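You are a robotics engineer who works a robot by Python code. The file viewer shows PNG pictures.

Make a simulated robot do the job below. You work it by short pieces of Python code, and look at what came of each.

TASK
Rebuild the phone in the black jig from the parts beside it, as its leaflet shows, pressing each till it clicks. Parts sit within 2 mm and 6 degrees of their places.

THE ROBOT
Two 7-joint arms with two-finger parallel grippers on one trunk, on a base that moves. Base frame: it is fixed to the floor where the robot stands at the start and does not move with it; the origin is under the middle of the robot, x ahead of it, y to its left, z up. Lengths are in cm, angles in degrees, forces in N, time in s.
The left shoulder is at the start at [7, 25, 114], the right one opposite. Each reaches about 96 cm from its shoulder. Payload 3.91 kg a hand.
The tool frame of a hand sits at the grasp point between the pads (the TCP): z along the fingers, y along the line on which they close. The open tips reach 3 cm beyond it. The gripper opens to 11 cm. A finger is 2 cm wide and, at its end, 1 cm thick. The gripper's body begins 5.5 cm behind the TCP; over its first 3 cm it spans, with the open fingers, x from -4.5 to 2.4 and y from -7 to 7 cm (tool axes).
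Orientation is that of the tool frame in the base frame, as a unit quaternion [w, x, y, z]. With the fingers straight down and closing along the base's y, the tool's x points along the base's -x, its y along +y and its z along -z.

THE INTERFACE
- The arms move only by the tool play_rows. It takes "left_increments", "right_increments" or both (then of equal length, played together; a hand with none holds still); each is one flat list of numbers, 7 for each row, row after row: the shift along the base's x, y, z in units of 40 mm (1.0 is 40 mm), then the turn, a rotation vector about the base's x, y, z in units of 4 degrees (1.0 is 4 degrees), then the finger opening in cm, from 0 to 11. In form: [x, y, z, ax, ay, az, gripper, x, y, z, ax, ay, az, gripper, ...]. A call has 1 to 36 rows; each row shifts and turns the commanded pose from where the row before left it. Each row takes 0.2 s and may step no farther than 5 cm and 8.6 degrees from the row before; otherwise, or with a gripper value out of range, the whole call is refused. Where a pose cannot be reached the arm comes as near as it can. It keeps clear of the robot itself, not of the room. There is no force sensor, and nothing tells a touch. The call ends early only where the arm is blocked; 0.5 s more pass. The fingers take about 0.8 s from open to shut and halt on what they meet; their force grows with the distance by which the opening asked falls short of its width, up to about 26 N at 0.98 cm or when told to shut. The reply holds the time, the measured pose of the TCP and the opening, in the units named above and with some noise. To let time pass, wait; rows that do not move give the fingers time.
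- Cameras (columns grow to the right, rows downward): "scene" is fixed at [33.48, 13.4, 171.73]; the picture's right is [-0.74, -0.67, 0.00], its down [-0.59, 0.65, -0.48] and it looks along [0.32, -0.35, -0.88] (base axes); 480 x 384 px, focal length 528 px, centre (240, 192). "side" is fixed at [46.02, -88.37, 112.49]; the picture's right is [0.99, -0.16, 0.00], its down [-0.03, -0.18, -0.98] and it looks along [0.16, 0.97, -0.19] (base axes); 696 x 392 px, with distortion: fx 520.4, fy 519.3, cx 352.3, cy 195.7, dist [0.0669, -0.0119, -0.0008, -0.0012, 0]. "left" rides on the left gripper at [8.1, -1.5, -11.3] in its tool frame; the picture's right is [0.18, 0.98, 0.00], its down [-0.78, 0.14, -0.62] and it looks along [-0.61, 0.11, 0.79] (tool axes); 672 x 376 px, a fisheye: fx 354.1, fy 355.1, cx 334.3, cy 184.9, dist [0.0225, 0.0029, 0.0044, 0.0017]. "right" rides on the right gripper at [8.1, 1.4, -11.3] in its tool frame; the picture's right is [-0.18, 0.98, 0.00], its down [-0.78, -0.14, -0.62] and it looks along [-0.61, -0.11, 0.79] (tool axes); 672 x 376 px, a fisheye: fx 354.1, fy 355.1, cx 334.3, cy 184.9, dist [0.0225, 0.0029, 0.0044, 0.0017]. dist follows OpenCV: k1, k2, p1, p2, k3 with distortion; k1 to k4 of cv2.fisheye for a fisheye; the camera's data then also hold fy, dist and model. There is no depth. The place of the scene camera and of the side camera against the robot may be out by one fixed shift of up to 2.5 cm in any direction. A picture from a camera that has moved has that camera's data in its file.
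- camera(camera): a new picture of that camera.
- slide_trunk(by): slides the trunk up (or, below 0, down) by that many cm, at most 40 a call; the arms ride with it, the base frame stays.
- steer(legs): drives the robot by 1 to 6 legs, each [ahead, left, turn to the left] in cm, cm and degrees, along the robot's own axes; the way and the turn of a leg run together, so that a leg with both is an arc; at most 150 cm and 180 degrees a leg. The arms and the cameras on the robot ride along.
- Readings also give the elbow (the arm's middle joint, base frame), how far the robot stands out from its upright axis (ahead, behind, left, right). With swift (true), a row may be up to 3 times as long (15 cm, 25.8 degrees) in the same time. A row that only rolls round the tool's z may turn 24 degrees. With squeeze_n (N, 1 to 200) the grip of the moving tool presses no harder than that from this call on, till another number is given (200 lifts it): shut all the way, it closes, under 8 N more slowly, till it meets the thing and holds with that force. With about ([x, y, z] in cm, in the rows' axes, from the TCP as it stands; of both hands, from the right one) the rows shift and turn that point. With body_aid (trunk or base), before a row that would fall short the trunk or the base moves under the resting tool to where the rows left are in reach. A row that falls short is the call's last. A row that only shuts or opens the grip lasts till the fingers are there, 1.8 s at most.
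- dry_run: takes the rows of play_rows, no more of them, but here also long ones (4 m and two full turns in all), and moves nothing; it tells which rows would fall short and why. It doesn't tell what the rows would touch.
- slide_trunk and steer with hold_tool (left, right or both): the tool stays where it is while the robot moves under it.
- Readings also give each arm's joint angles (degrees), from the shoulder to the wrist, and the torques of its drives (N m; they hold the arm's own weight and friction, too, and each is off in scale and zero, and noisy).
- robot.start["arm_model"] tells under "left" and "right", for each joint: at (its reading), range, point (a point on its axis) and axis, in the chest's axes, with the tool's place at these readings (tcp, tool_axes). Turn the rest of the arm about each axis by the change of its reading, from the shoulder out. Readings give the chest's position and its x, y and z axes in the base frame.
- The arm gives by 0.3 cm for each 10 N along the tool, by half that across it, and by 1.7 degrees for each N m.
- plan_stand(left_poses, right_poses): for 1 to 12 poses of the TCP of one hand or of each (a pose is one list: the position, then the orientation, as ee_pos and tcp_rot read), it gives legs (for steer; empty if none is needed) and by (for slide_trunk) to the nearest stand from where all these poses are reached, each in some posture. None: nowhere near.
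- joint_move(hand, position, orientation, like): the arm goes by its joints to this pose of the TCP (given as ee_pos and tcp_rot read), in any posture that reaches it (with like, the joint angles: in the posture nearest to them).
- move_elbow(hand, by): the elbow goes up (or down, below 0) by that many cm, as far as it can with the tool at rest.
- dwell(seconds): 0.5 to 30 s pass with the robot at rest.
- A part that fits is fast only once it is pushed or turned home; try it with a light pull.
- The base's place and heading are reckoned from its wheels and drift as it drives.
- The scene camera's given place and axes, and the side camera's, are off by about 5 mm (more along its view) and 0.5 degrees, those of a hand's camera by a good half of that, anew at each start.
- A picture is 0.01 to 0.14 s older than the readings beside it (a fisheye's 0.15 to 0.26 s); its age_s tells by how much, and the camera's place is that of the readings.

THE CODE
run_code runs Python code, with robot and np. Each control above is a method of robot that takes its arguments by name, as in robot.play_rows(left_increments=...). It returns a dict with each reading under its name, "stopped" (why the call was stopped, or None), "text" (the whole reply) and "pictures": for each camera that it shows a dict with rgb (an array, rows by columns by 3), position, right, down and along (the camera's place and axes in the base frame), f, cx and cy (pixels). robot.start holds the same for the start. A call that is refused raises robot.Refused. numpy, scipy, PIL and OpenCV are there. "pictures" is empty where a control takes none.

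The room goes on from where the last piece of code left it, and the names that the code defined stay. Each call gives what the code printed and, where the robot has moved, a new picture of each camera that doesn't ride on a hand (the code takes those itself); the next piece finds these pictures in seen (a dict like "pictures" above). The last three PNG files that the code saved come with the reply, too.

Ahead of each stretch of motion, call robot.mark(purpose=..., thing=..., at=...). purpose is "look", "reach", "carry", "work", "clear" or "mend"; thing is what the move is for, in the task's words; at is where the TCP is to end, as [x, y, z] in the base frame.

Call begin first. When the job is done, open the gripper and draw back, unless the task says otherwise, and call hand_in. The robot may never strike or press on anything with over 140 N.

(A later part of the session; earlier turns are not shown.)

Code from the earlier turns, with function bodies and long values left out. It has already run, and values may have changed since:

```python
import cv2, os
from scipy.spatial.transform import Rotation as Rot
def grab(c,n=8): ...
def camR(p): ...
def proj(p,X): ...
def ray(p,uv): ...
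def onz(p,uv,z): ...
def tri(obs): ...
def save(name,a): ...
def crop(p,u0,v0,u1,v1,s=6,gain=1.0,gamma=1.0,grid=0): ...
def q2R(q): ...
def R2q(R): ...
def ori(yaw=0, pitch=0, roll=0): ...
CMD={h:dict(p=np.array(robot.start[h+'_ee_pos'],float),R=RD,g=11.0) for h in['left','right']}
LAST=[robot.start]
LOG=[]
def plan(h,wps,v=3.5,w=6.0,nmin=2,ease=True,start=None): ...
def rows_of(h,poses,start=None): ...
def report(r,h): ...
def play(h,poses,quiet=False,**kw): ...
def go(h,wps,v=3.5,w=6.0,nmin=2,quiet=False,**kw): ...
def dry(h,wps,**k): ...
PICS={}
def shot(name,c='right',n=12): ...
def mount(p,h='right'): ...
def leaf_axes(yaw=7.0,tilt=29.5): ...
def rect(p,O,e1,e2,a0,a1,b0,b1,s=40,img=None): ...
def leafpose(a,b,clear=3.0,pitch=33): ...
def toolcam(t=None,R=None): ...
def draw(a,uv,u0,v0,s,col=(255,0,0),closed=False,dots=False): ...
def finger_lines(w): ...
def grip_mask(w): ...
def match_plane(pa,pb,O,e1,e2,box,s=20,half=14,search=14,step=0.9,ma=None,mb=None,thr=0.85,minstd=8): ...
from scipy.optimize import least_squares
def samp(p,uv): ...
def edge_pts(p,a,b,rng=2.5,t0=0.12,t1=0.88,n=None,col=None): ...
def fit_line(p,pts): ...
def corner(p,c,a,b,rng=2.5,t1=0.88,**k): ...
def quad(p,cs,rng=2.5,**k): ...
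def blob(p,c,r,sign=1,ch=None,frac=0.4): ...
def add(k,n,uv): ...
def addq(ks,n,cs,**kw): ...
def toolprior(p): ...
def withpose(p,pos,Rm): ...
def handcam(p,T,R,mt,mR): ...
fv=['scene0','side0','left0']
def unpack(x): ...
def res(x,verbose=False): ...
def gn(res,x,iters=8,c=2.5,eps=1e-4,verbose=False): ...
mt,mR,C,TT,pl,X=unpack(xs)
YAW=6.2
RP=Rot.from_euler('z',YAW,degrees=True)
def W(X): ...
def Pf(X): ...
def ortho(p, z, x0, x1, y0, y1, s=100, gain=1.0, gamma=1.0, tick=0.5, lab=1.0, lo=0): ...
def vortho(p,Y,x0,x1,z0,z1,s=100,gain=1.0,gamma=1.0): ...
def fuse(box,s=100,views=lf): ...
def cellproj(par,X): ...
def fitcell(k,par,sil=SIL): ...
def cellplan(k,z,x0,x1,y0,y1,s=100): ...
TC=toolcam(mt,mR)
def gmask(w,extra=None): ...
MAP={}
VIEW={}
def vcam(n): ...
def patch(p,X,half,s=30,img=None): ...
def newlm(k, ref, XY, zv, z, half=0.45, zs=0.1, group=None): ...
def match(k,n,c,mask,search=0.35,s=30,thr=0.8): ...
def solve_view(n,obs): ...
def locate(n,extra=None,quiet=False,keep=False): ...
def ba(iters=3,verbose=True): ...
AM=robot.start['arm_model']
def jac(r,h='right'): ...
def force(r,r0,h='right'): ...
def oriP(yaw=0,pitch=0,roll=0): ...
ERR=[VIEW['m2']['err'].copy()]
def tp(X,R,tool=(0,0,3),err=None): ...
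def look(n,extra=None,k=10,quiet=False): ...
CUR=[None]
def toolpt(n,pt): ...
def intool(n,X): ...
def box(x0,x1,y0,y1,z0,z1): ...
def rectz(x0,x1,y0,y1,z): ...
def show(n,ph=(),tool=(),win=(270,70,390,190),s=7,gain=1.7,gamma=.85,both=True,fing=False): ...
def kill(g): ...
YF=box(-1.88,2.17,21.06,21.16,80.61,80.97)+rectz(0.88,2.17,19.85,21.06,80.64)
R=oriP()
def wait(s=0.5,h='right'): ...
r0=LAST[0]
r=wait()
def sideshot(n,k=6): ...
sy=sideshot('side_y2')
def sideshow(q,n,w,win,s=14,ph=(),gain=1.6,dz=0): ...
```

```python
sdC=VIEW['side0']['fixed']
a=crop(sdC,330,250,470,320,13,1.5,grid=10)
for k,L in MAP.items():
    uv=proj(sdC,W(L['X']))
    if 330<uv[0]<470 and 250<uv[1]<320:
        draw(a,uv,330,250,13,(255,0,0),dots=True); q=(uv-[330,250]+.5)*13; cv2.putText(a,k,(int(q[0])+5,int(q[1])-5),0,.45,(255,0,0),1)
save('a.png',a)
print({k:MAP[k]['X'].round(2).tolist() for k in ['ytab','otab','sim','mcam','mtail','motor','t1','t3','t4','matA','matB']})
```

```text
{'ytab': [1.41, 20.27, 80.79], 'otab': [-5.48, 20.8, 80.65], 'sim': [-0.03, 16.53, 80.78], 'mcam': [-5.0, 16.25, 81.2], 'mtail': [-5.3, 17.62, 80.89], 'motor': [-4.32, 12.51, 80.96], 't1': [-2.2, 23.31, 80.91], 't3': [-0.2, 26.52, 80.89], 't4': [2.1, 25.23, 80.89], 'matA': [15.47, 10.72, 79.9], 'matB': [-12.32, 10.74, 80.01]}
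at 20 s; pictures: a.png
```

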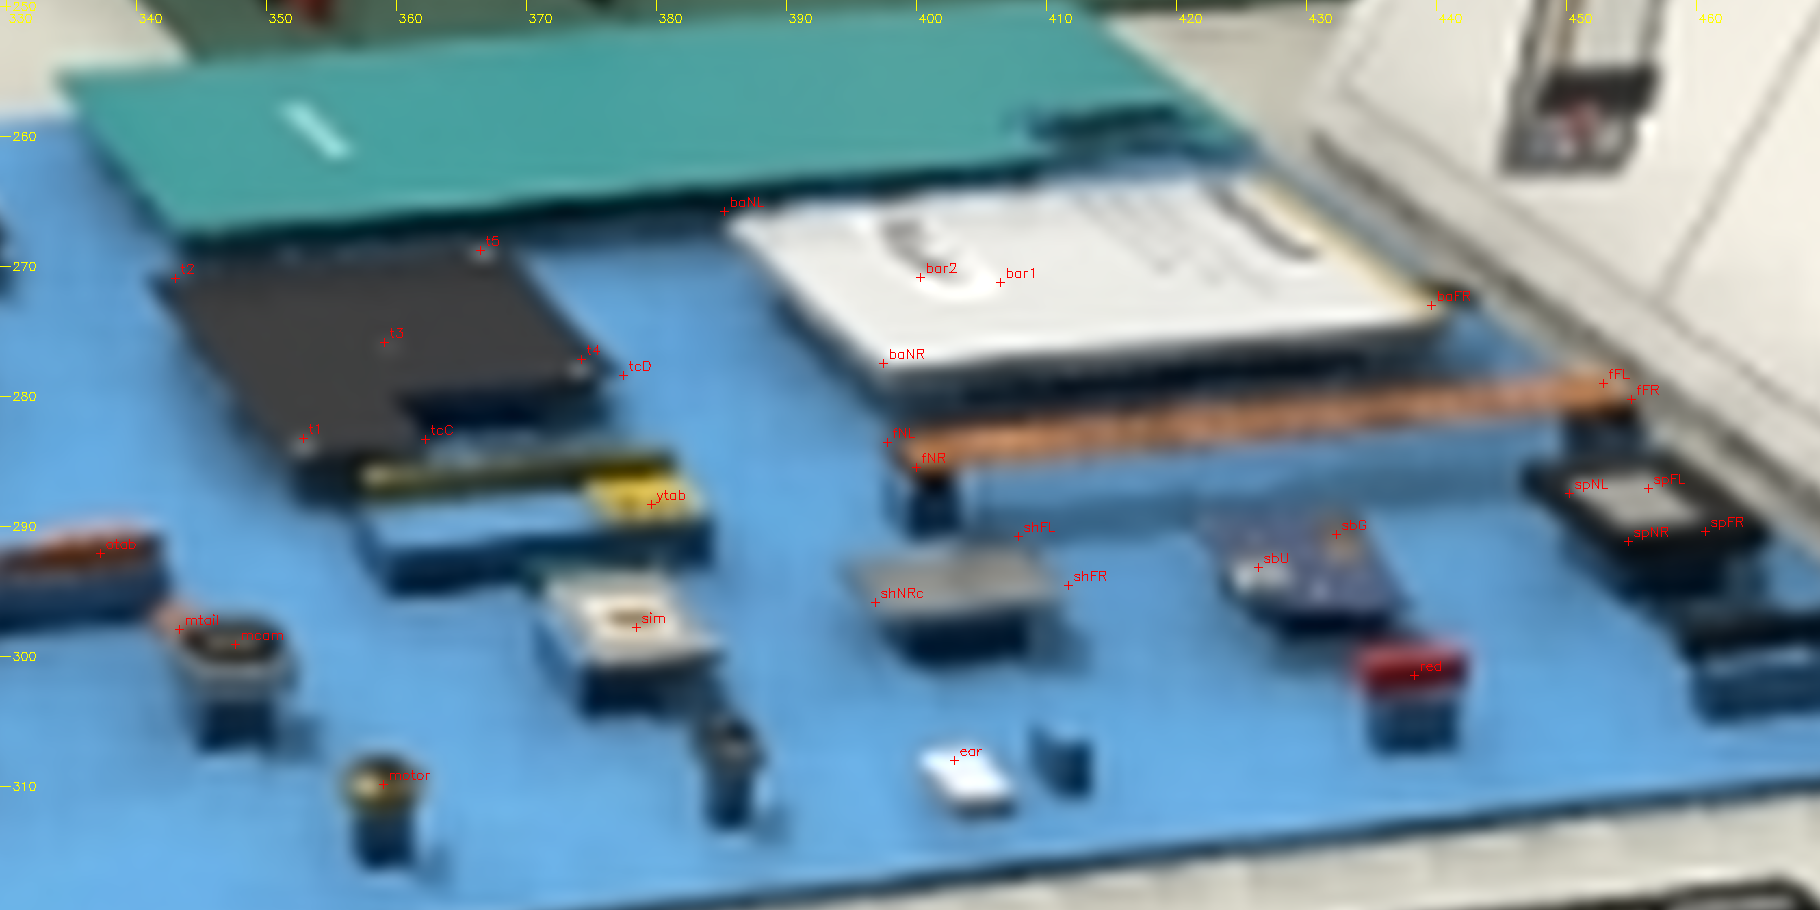

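```python
for k,uv in {'t1':(352.8,284.0),'t4':(374.0,278.0),'t5':(366.7,268.9),'t3':(359.3,276.0),'baNR':(397.6,277.8),'baNL':(385.0,267.0),'sim':(377.8,297.1),'mcam':(347.8,298.8),'sbG':(433.1,291.5),'sbU':(426.3,293.9),
  'spNL':(450.1,286.3),'spFL':(456.0,285.8),'spFR':(460.5,289.3),'spNR':(454.7,289.7),'ytab':(379.0,287.8)}.items(): MAP[k]['obs']['side0']=np.array(uv)
for k,z in {'ytab':80.8,'otab':80.8,'sim':80.9,'spNL':81.15,'spFL':81.15,'spNR':81.15,'spFR':81.15,'motor':81.05,'red':81.1,'bkF':81.1,'sbG':80.95,'sbU':81.1,'mcam':81.25}.items(): MAP[k]['z0']=z
def refit_fixed(n):
    c=VIEW[n]['fixed']; kk=[k for k in MAP if n in MAP[k]['obs']]; Xw=W(np.array([MAP[k]['X'] for k in kk])); U=np.array([MAP[k]['obs'][n] for k in kk])
    mk=lambda x:withpose(c,c['position']+x[:3],Rot.from_rotvec(np.radians(x[3:])).as_matrix()@camR(c))
    so=least_squares(lambda x:np.concatenate([(proj(mk(x),Xw)-U).ravel()/.35,x[:3]/.3,x[3:]/.3]),np.zeros(6),loss='cauchy',f_scale=2); VIEW[n]['fixed']=C[n]=mk(so.x); return so.x.round(2)
for i in range(6):
    ba(1,False); o=[refit_fixed(n) for n in fv]
ba(); print(o)
print({k:MAP[k]['X'].round(2).tolist() for k in ['ytab','otab','sim','mcam','mtail','motor','t1','t3','t4','t5','matA','matB','baNR','spNL','sbG','sbU','fNR','fFR']})
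for n in['ph1','ph2','m1','m2','y2']: print(n,RP.inv().apply(VIEW[n]['err']).round(3))
q=withpose(PICS['side_m2'],C['side0']['position'],camR(C['side0']))
save('a.png',sideshow(q,'m2',11.1,(335,240,385,285),18))
v=VIEW['m2']
for nm,(a_,b_) in {'far finger inner bottom':((1,5.55,3),(-1,5.55,3)),'near finger outer bottom':((.8,-6.55,3),(-.8,-6.55,3))}.items():
    A_,B_=[proj(q,v['T']+v['R'].apply(x)) for x in(a_,b_)]; e=edge_pts(q,A_,B_,rng=2.5,n=9)
    print(nm,A_.round(1),B_.round(1),np.round(e[:,1]-np.interp(e[:,0],[A_[0],B_[0]],[A_[1],B_[1]]),2))
```

```text
BA views 8 pts 67 rms 0.225
[array([ 0.02,  0.01, -0.  ,  0.  , -0.01,  0.01]), array([ 0.,  0., -0., -0.,  0.,  0.]), array([ 0.  ,  0.02, -0.03, -0.01,  0.03,  0.02])]
{'ytab': [1.38, 20.27, 80.81], 'otab': [-5.52, 20.82, 80.8], 'sim': [-0.11, 16.58, 80.91], 'mcam': [-5.02, 16.28, 81.26], 'mtail': [-5.32, 17.63, 80.89], 'motor': [-4.33, 12.51, 80.96], 't1': [-2.22, 23.32, 80.9], 't3': [-0.22, 26.52, 80.89], 't4': [2.09, 25.24, 80.89], 't5': [2.09, 29.74, 80.89], 'matA': [15.43, 10.75, 79.94], 'matB': [-12.32, 10.74, 80.01], 'baNR': [5.59, 23.39, 81.15], 'spNL': [12.12, 17.09, 81.18], 'sbG': [9.07, 16.99, 80.87], 'sbU': [7.48, 15.71, 81.09], 'fNR': [4.77, 20.02, 81.03], 'fFR': [14.48, 20.04, 81.07]}
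ph1 [-0.114 -0.006  0.097]
ph2 [-0.276  0.028  0.17 ]
m1 [-0.105  0.097  0.27 ]
m2 [-0.4    0.005  0.255]
y2 [-0.329  0.101  0.261]
far finger inner bottom [342.4 254.2] [353.9 253.3] [0.63 0.75 0.88 0.75 0.75 0.88 0.88 0.88 0.88]
near finger outer bottom [365.9 277.9] [376.3 276.9] [0.88 1.   1.   1.   1.   0.88 0.5  0.5  0.5 ]
at 20 s; pictures: a.png
```

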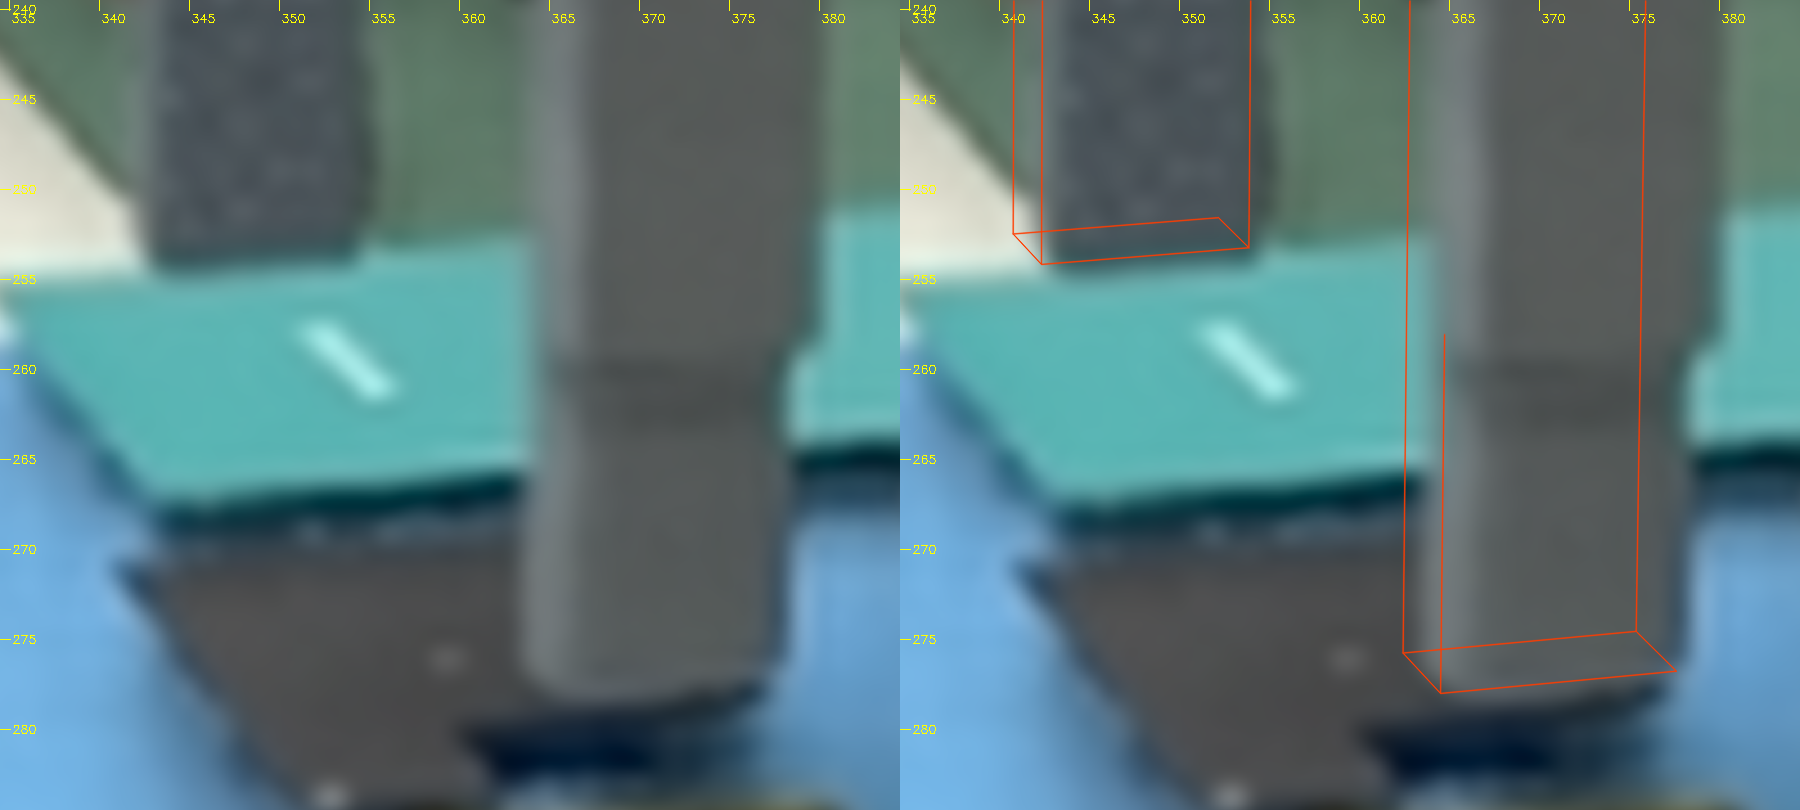

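```python
dmt=np.array([0.07,0.016,-0.14]); mt=mt+dmt; TC=toolcam(mt,mR)
for n,v in VIEW.items():
    if 'fixed' not in v:
        v['T']=v['T']-v['R'].apply(dmt); v['T0']=v['T0']-v['R'].apply(dmt); v['err']=v['T']-PICS[n]['cmd']['p']
_tp0=toolprior
def toolprior(p):
    T,R=_tp0(p); return T-R.apply(dmt),R
ERR[0]=VIEW['y2']['err'].copy(); print(RP.inv().apply(ERR[0]).round(3))
def hold(h,n=4): c=CMD[h]; return [(c['p'],c['R'],c['g'])]*n
def mv(wps,v=3.0,w=6.0,nmin=2,settle=4,h='right',quiet=False,**kw):
    ps=plan(h,wps,v,w,nmin); return play(h,ps+[ps[-1]]*settle,quiet,**kw)
YF=box(-1.95,2.06,21.06,21.15,80.78,81.15)+rectz(0.8,2.06,19.85,21.06,80.81)
R=oriP(-0.25)
mv([(tp((-0.32,21.1,80.97),R),R,None)],v=0.5)
look('y3'); print(toolpt('y3',(0,0,3)).round(3))
save('a.png',show('y3',YF,fing=True))
```

```text
[-0.259  0.085  0.121]
right t 21.2 pos [ 62.88 -10.95  84.04] err [-0.35  0.01  0.19] rot err [-0.12  0.11  0.01] w 1.33 stopped None
y3 n 16 rms 0.26 bad [] TCP(ph) [-0.315 21.099 83.943] sd [0.008 0.008 0.011] true-cmd(ph) [-0.254  0.084  0.094] vs prior [0.05 0.02 0.09] rot [-0.02  0.15  0.05]
[-0.322 21.098 80.943]
at 21 s; pictures: scene, side, a.png
```

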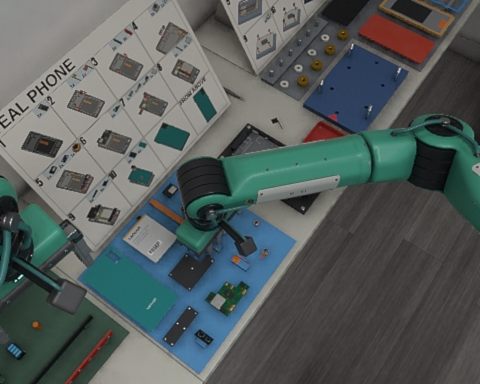

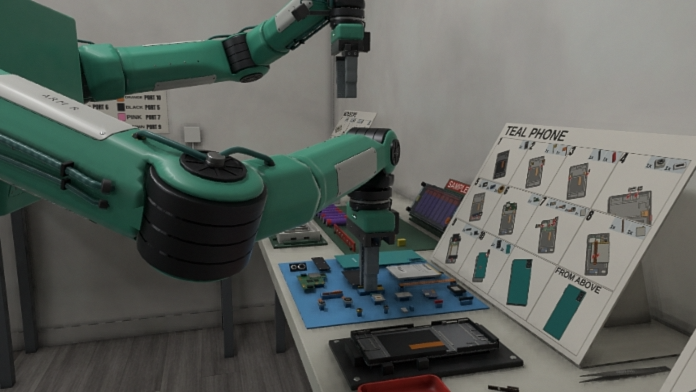

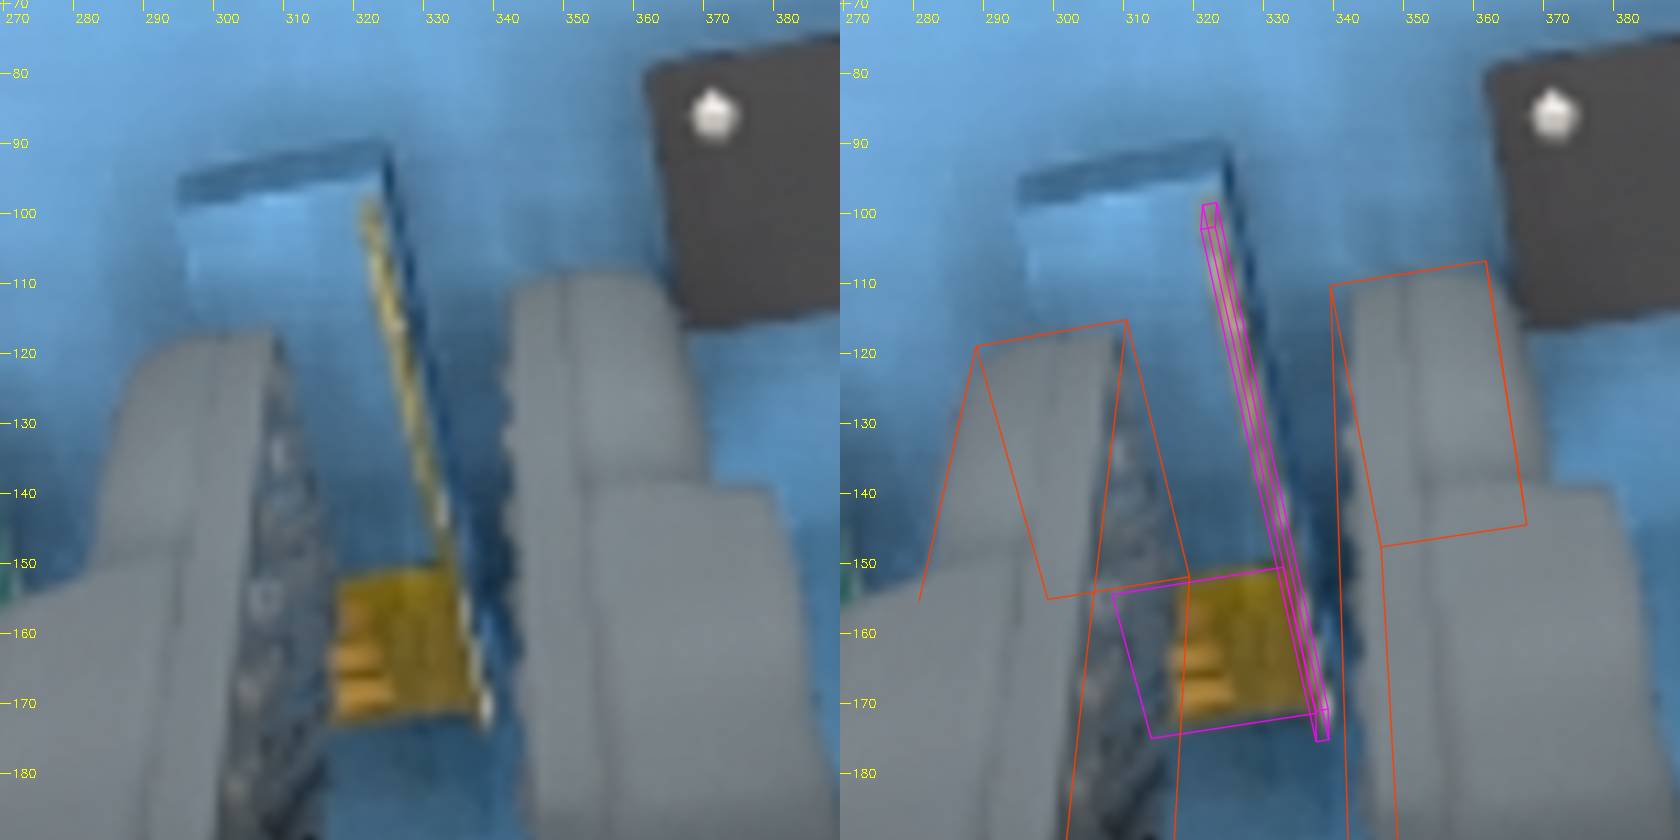

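```python
def grip(g,steps=(),settle=3,h='right',**kw):
    c=CMD[h]; return play(h,[(c['p'],c['R'],x) for x in steps]+[(c['p'],c['R'],g)]*(1+settle),**kw)
r=grip(0,steps=(0.6,),squeeze_n=10)
look('y4'); print(toolpt('y4',(0,0,3)).round(3))
save('a.png',show('y4',YF,fing=True))
```

```text
right t 22.8 pos [ 62.84 -10.99  84.07] err [-0.39 -0.03  0.22] rot err [0.34 0.02 0.01] w 0.0 stopped None
y4 n 19 rms 0.14 bad [] TCP(ph) [-0.363 21.064 83.976] sd [0.008 0.007 0.01 ] true-cmd(ph) [-0.303  0.049  0.126] vs prior [0.06 0.07 0.09] rot [ 0.31 -0.06  0.06]
[-0.359 21.08  80.976]
at 23 s; pictures: scene, side, a.png
```

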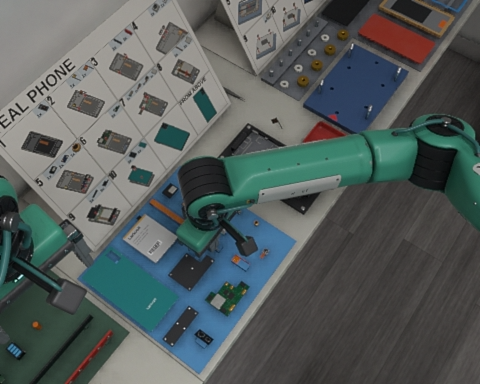

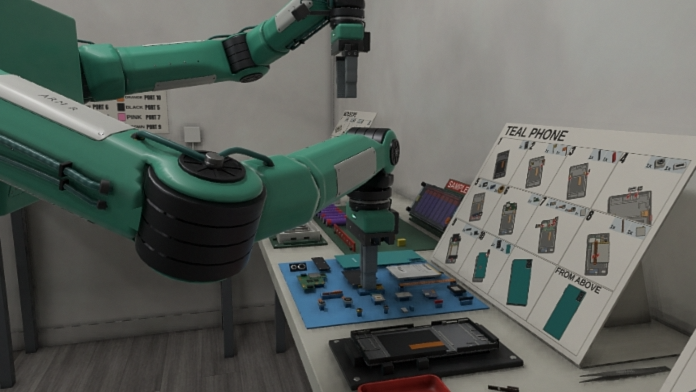

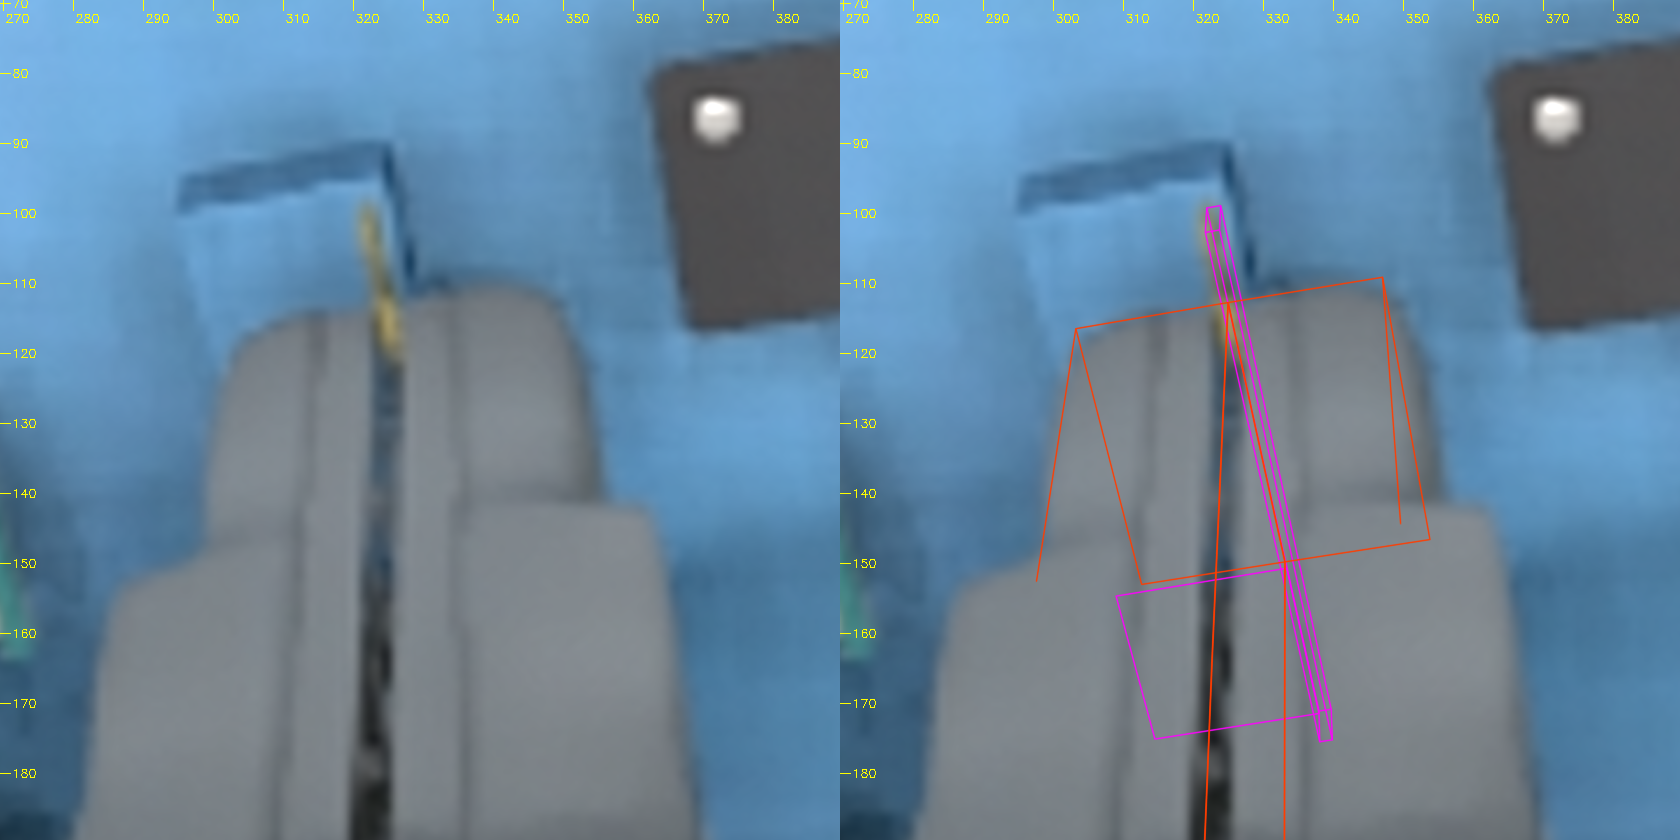

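```python
kill('yflex')
YFt=box(1.64,-2.36,-0.05,0.05,2.85,3.196)+rectz(-1.16,-2.36,-1.25,-0.05,3.17)
FRAME=rectz(-8.1,8.1,-3.78,3.78,82.25)+rectz(-7.94,7.94,-3.62,3.62,82.25)
R=oriP(-0.05)
robot.mark(purpose='carry',thing='yellow flex',at=list(tp((1.66,3.535,81.86),R)))
mv([(tp((-0.36,21.08,82.4),R),R,None,1.2),(tp((0,18,83.8),R),R),(tp((1.5,5.5,83.8),R),R),(tp((1.66,3.45,82.9),R),R,None,1.5)])
look('y5',extra=np.concatenate(YFt)); print(toolpt('y5',(0,0,3)).round(3))
SLOT=[np.array([(-0.03,3.41,81.76),(2.72,3.41,81.76)]),np.array([(-1,3.61,81.66),(5,3.61,81.66)]),np.array([(-1,3.62,82.25),(0.35,3.62,82.25),(0.35,3.62,81.8),(2.87,3.62,81.8),(2.87,3.62,82.25),(5,3.62,82.25)])]
save('a.png',show('y5',SLOT,YFt,win=(280,50,380,150),s=8,gain=2.2))
save('b.png',sideshow(sideshot('side_y5'),'y5',0.2,(395,295,455,340),15))
```

```text
right t 26.3 pos [ 66.79 -28.21  86.09] err [-0.35  0.05  0.32] rot err [-0.35  0.1  -0.31] w 0.0 stopped None
y5 n 19 rms 0.22 bad [] TCP(ph) [ 1.797  3.497 85.913] sd [0.01  0.011 0.014] true-cmd(ph) [-0.166  0.096  0.139] vs prior [ 0.14  0.12 -0.01] rot [-0.31  0.08 -0.12]
[ 1.791  3.481 82.913]
at 26 s; pictures: scene, side, a.png, b.png
```

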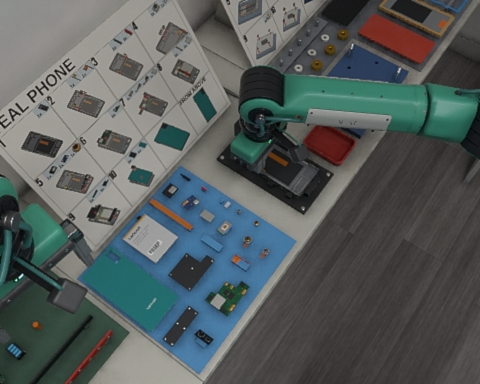

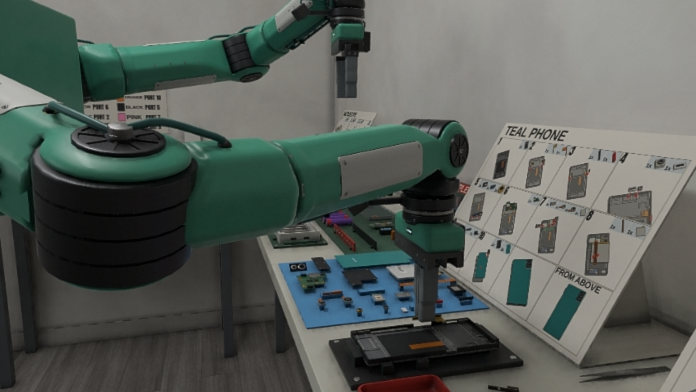

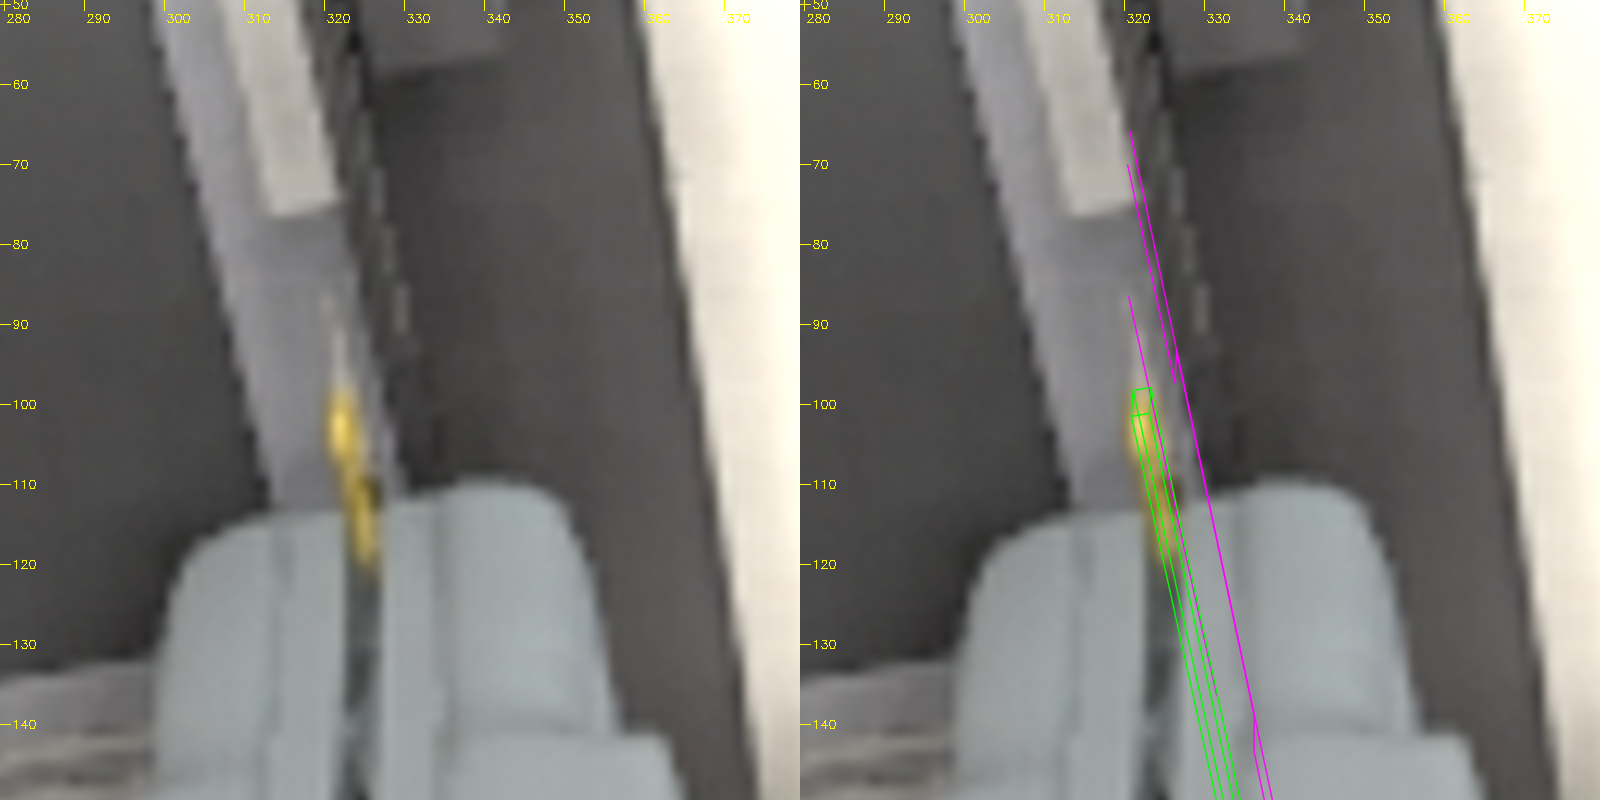

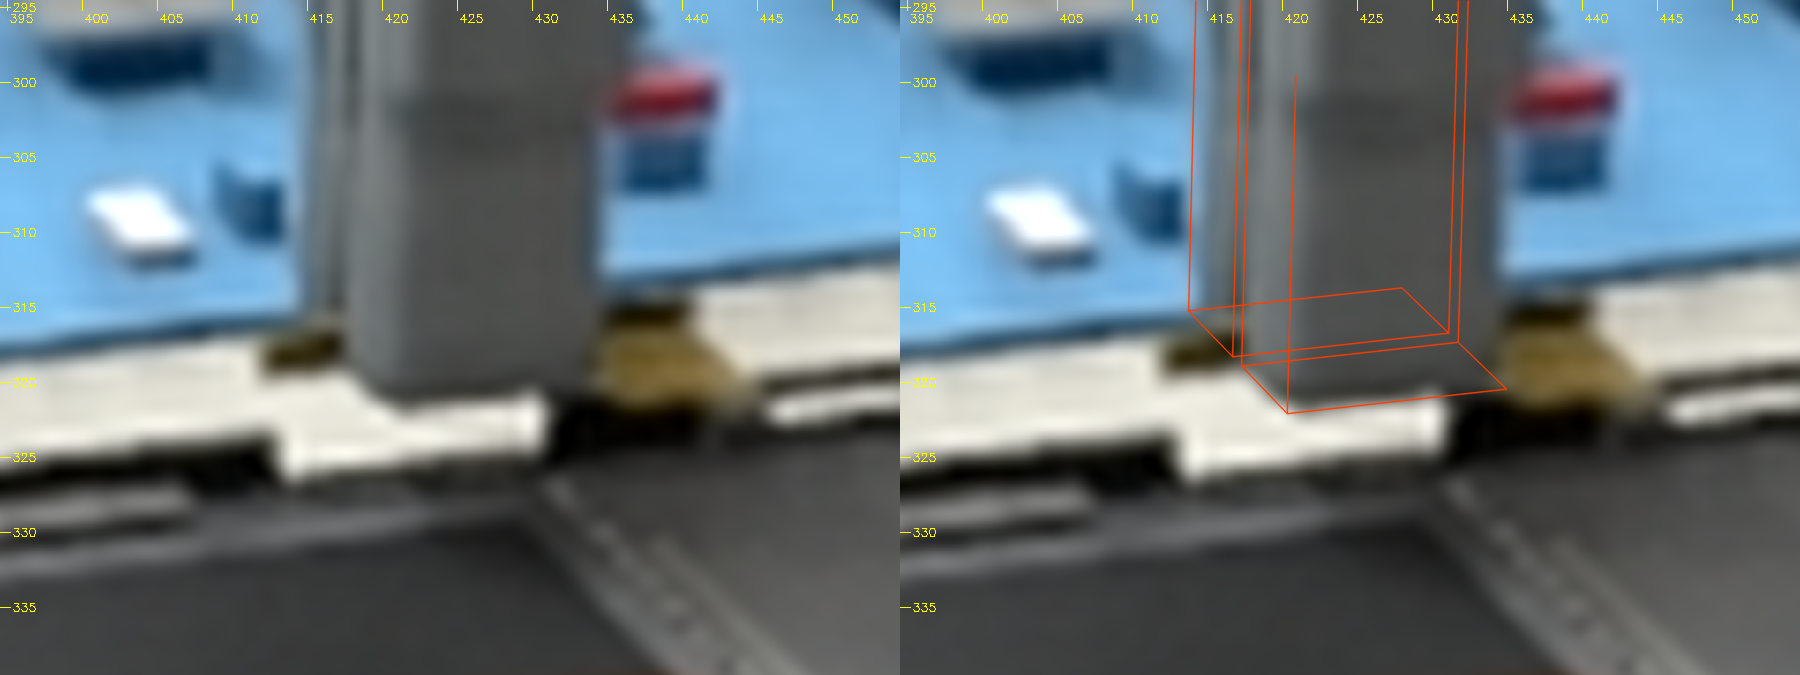

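```python
R=oriP(0.07)
mv([(tp((1.66,3.5,82.3),R),R,None),(tp((1.66,3.55,82.05),R),R,None)],v=0.4)
rf=LAST[0]
look('y6',extra=np.concatenate(YFt)); print(toolpt('y6',(0,0,3)).round(3))
save('a.png',show('y6',SLOT,YFt,win=(300,75,360,135),s=12,gain=2.2))
```

```text
right t 28.2 pos [ 66.66 -28.2   85.11] err [-0.34  0.02  0.2 ] rot err [-0.35  0.1  -0.43] w 0.0 stopped None
y6 n 16 rms 0.31 bad [] TCP(ph) [ 1.66   3.515 85.014] sd [0.009 0.011 0.014] true-cmd(ph) [-0.166  0.061  0.103] vs prior [0.1  0.04 0.05] rot [-0.31  0.06 -0.18]
[ 1.656  3.499 82.014]
at 28 s; pictures: scene, side, a.png
```

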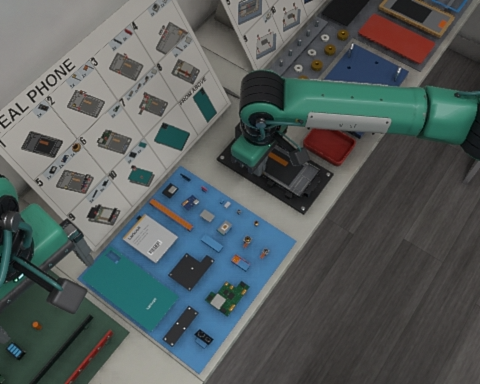

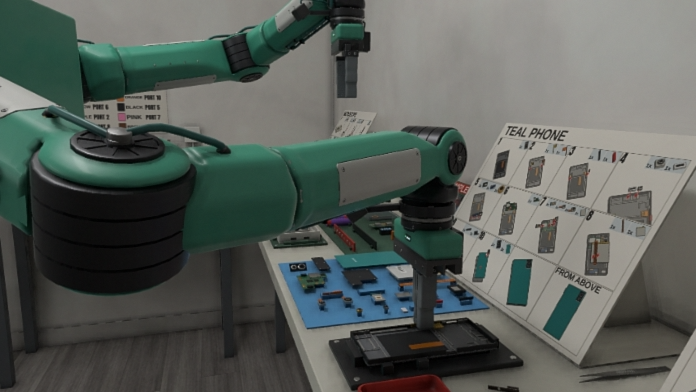

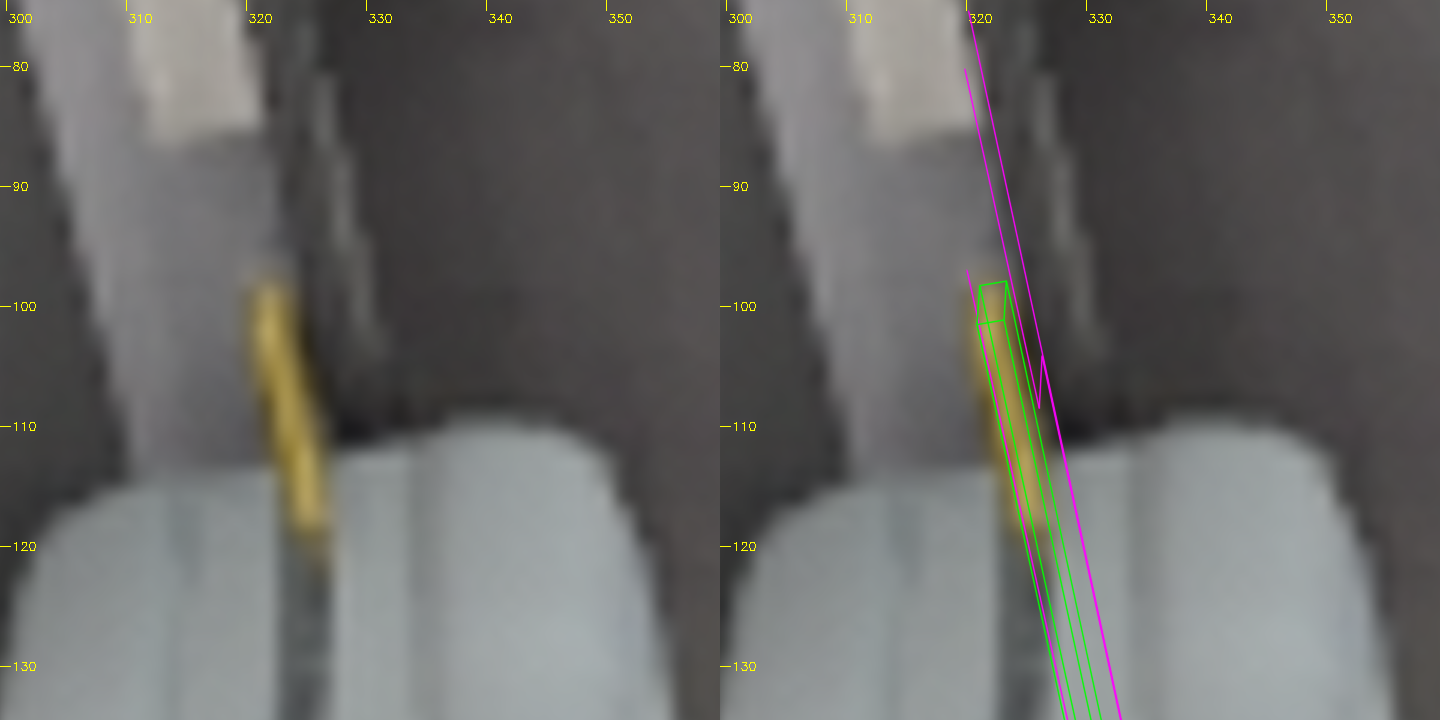

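```python
robot.mark(purpose='work',thing='press the yellow flex home',at=list(tp((1.66,3.55,81.8),R)))
r=mv([(tp((1.66,3.565,82.0),R),R,None),(tp((1.66,3.565,81.72),R),R,None)],v=0.15)
print('F',force(r,rf).round(1),np.round(np.array(r['right_joint torques'])-rf['right_joint torques'],2))
E0=ERR[0].copy()
look('y7',extra=np.concatenate(YFt)); print(toolpt('y7',(0,0,3)).round(3)); ERR[0]=E0
save('a.png',show('y7',SLOT,YFt,win=(300,75,360,135),s=12,gain=2.2))
```

```text
right t 29.9 pos [ 66.76 -28.17  85.02] err [-0.24 -0.    0.4 ] rot err [-0.34 -0.02 -0.43] w 0.0 stopped None
F [-0.1 -0.3  3.6] [-1.98 -0.36 -1.5  -0.46  0.05  0.17  0.02]
y7 n 15 rms 0.29 bad [] TCP(ph) [ 1.684  3.533 84.874] sd [0.009 0.012 0.014] true-cmd(ph) [-0.141  0.029  0.257] vs prior [0.11 0.02 0.02] rot [-0.3  -0.08 -0.2 ]
[ 1.686  3.517 81.874]
at 30 s; pictures: scene, side, a.png
```

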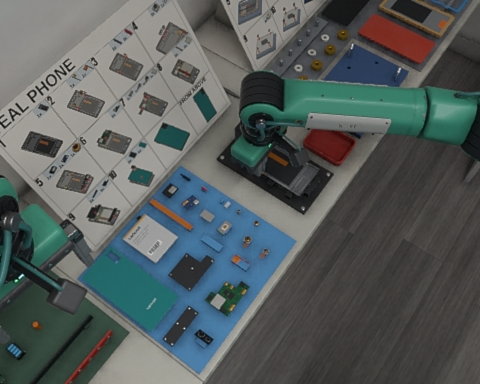

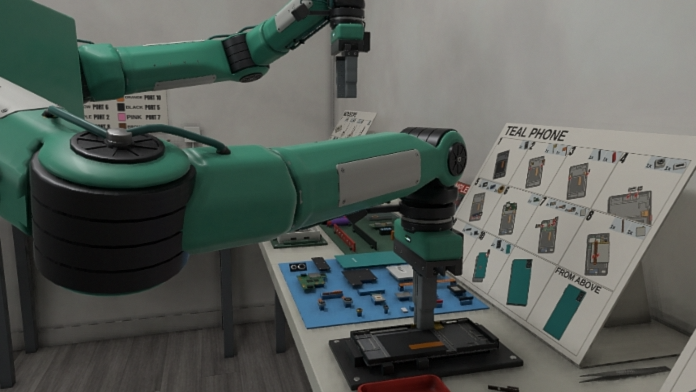

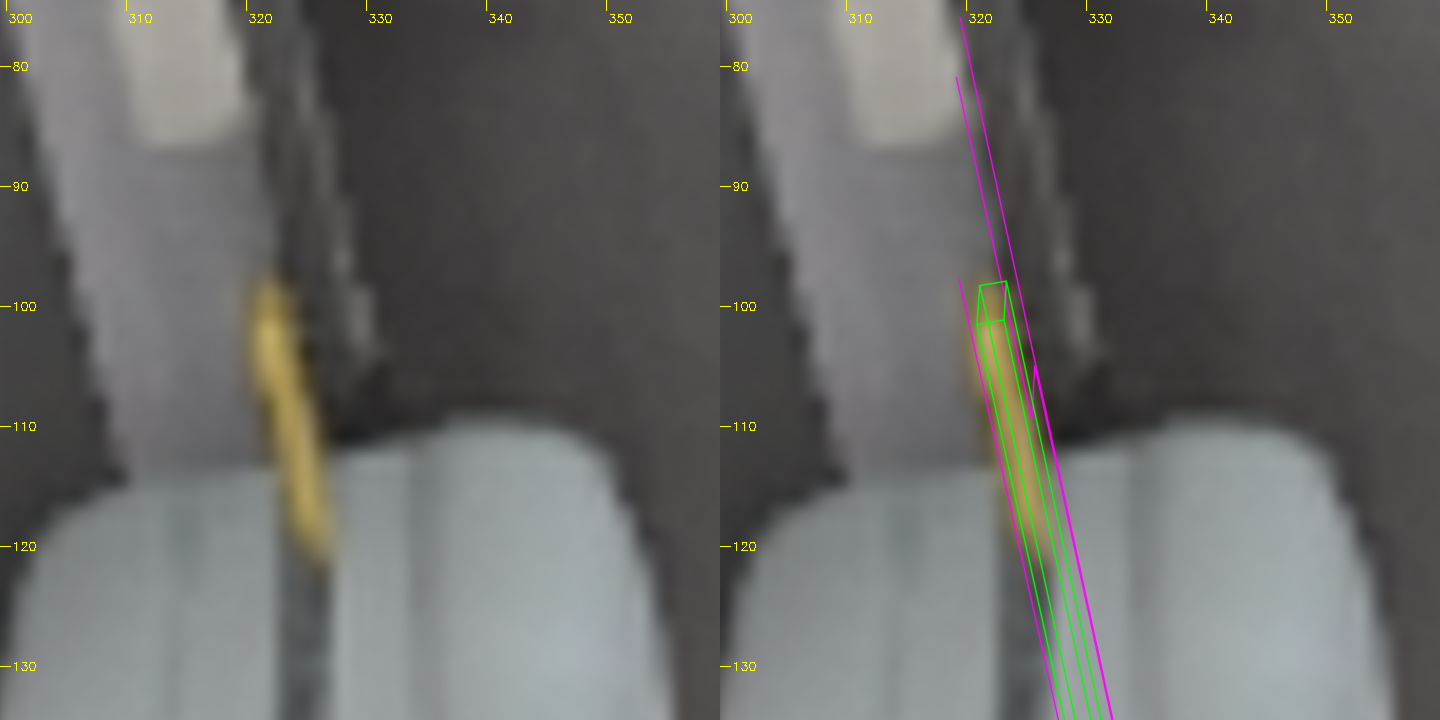

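```python
def probe(n,r,rf,extra=None):
    E0=ERR[0].copy(); look(n,extra=extra,k=6,quiet=True); ERR[0]=E0
    print(n,'F(ph)',RP.inv().apply(force(r,rf)).round(1),'tip',toolpt(n,(0,0,3)).round(3),'gave',RP.inv().apply(VIEW[n]['err']-E0).round(3),'w',r['right_width'])
r=mv([(tp((1.66,3.55,81.42),R),R,None)],v=0.15,quiet=True); probe('y8',r,rf,np.concatenate(YFt))
r=mv([(tp((1.66,3.55,82.0),R),R,None)],v=0.25,quiet=True); probe('y9',r,rf,np.concatenate(YFt))
save('a.png',np.hstack([show(n,SLOT,YFt,win=(305,80,350,130),s=10,gain=2.2) for n in('y8','y9')]))
```

```text
y8 F(ph) [-2.  -1.   7.8] tip [ 1.659  3.558 81.536] gave [-0.005 -0.02   0.116] w 0.0
y9 F(ph) [-1.8 -0.5 -0.1] tip [ 1.632  3.507 81.982] gave [-0.022 -0.029 -0.018] w 0.0
at 34 s; pictures: scene, side, a.png
```

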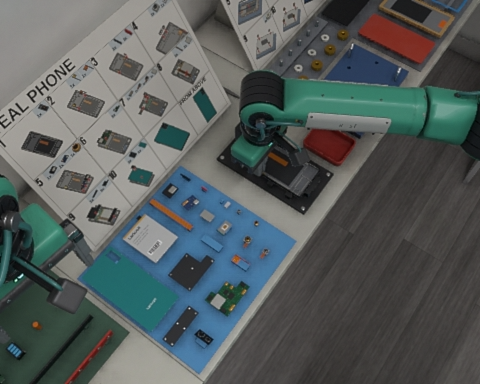

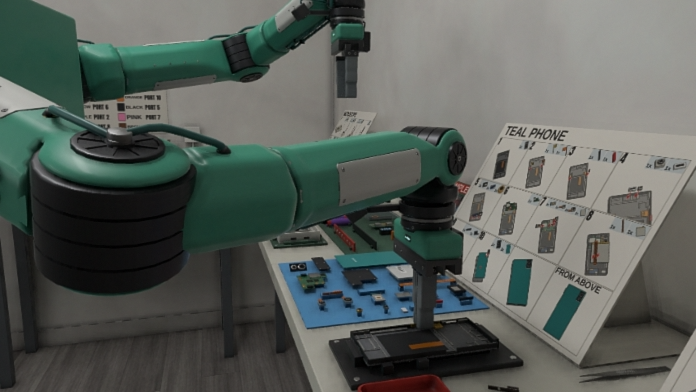

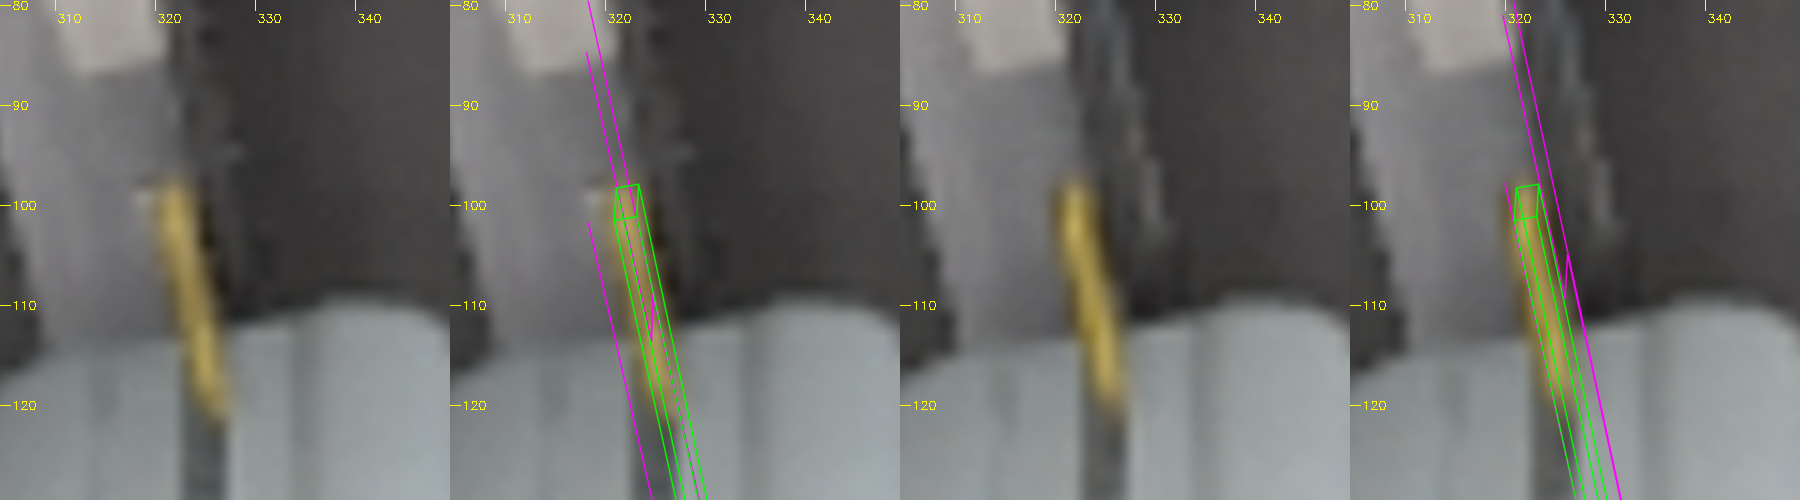

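```python
for n in['y7','y8','y9']:
    c=vcam(n); mask=gmask(0,VIEW[n]['extra']).astype(np.float32); out={}
    for k,L in MAP.items():
        if L['alive']:
            o=match(k,n,c,mask,search=0.4,thr=.7)
            if o: out[k]=(o[0]-proj(c,W(L['X']))).round(1).tolist()
    print(n,out)
s9=sideshot('side_y9')
save('a.png',np.vstack([crop(C['side0'],340,305,510,372,10,2.0,grid=10),crop(s9,340,305,510,372,10,2.0,grid=10)]))
save('b.png',np.hstack([crop(PICS[n],130,0,400,200,3,2.0,.85) for n in('y8','y9')]))
```

```text
y7 {'pNR': [0.0, -0.2], 'pFR': [-0.0, 0.4], 'oNR': [0.1, -0.0], 'oNL': [-0.4, 0.1], 'oFL': [-0.6, -0.6], 'oFR': [0.2, -0.0], 'shFL': [-1.0, -0.2], 'baNR': [0.0, -0.4], 'fNL': [0.2, -0.2], 'sim': [0.0, 0.3], 'shNRc': [-0.4, -0.1], 'ear': [0.1, 0.2], 'bar1': [-0.2, 0.0], 'baFR': [-0.1, 0.6], 'rB': [0.9, -0.1], 'rD': [0.1, 0.9], 'rE': [0.0, -0.7], 'qR': [0.4, 0.0], 'lR': [-0.0, 0.2]}
y8 {'pNR': [-1.1, -0.2], 'pFR': [-0.4, 1.4], 'oNR': [0.3, -0.3], 'oNL': [0.2, -0.6], 'oFL': [0.1, -1.4], 'oFR': [0.3, 0.2], 'shFL': [-1.6, -0.7], 'baNR': [0.0, 0.1], 'fNL': [-0.1, -0.0], 'sim': [-0.9, -0.3], 'shNRc': [-1.5, -0.4], 'ear': [-0.9, -1.1], 'bar1': [0.2, 1.0], 'baFR': [-0.1, 1.2], 'rB': [1.6, 0.4], 'rE': [0.9, -0.0], 'qR': [0.8, 2.3], 'lR': [-0.9, 1.5]}
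y9 {'pNR': [0.1, -0.2], 'pFR': [0.1, 0.3], 'oNR': [0.1, -0.0], 'oNL': [-0.3, 0.0], 'oFL': [-0.2, -0.6], 'oFR': [0.4, 0.0], 'shFL': [-1.1, -0.2], 'baNR': [-0.0, -0.3], 'fNL': [0.1, -0.1], 'sim': [-0.0, 0.2], 'shNRc': [-0.8, 0.3], 'ear': [-0.0, 0.2], 'bar1': [-0.1, 0.1], 'baFR': [0.0, 0.5], 'rB': [-0.0, 0.0], 'rD': [0.5, 0.7], 'qR': [0.6, -0.3], 'lR': [-0.0, 0.1]}
at 34 s; pictures: a.png, b.png
```

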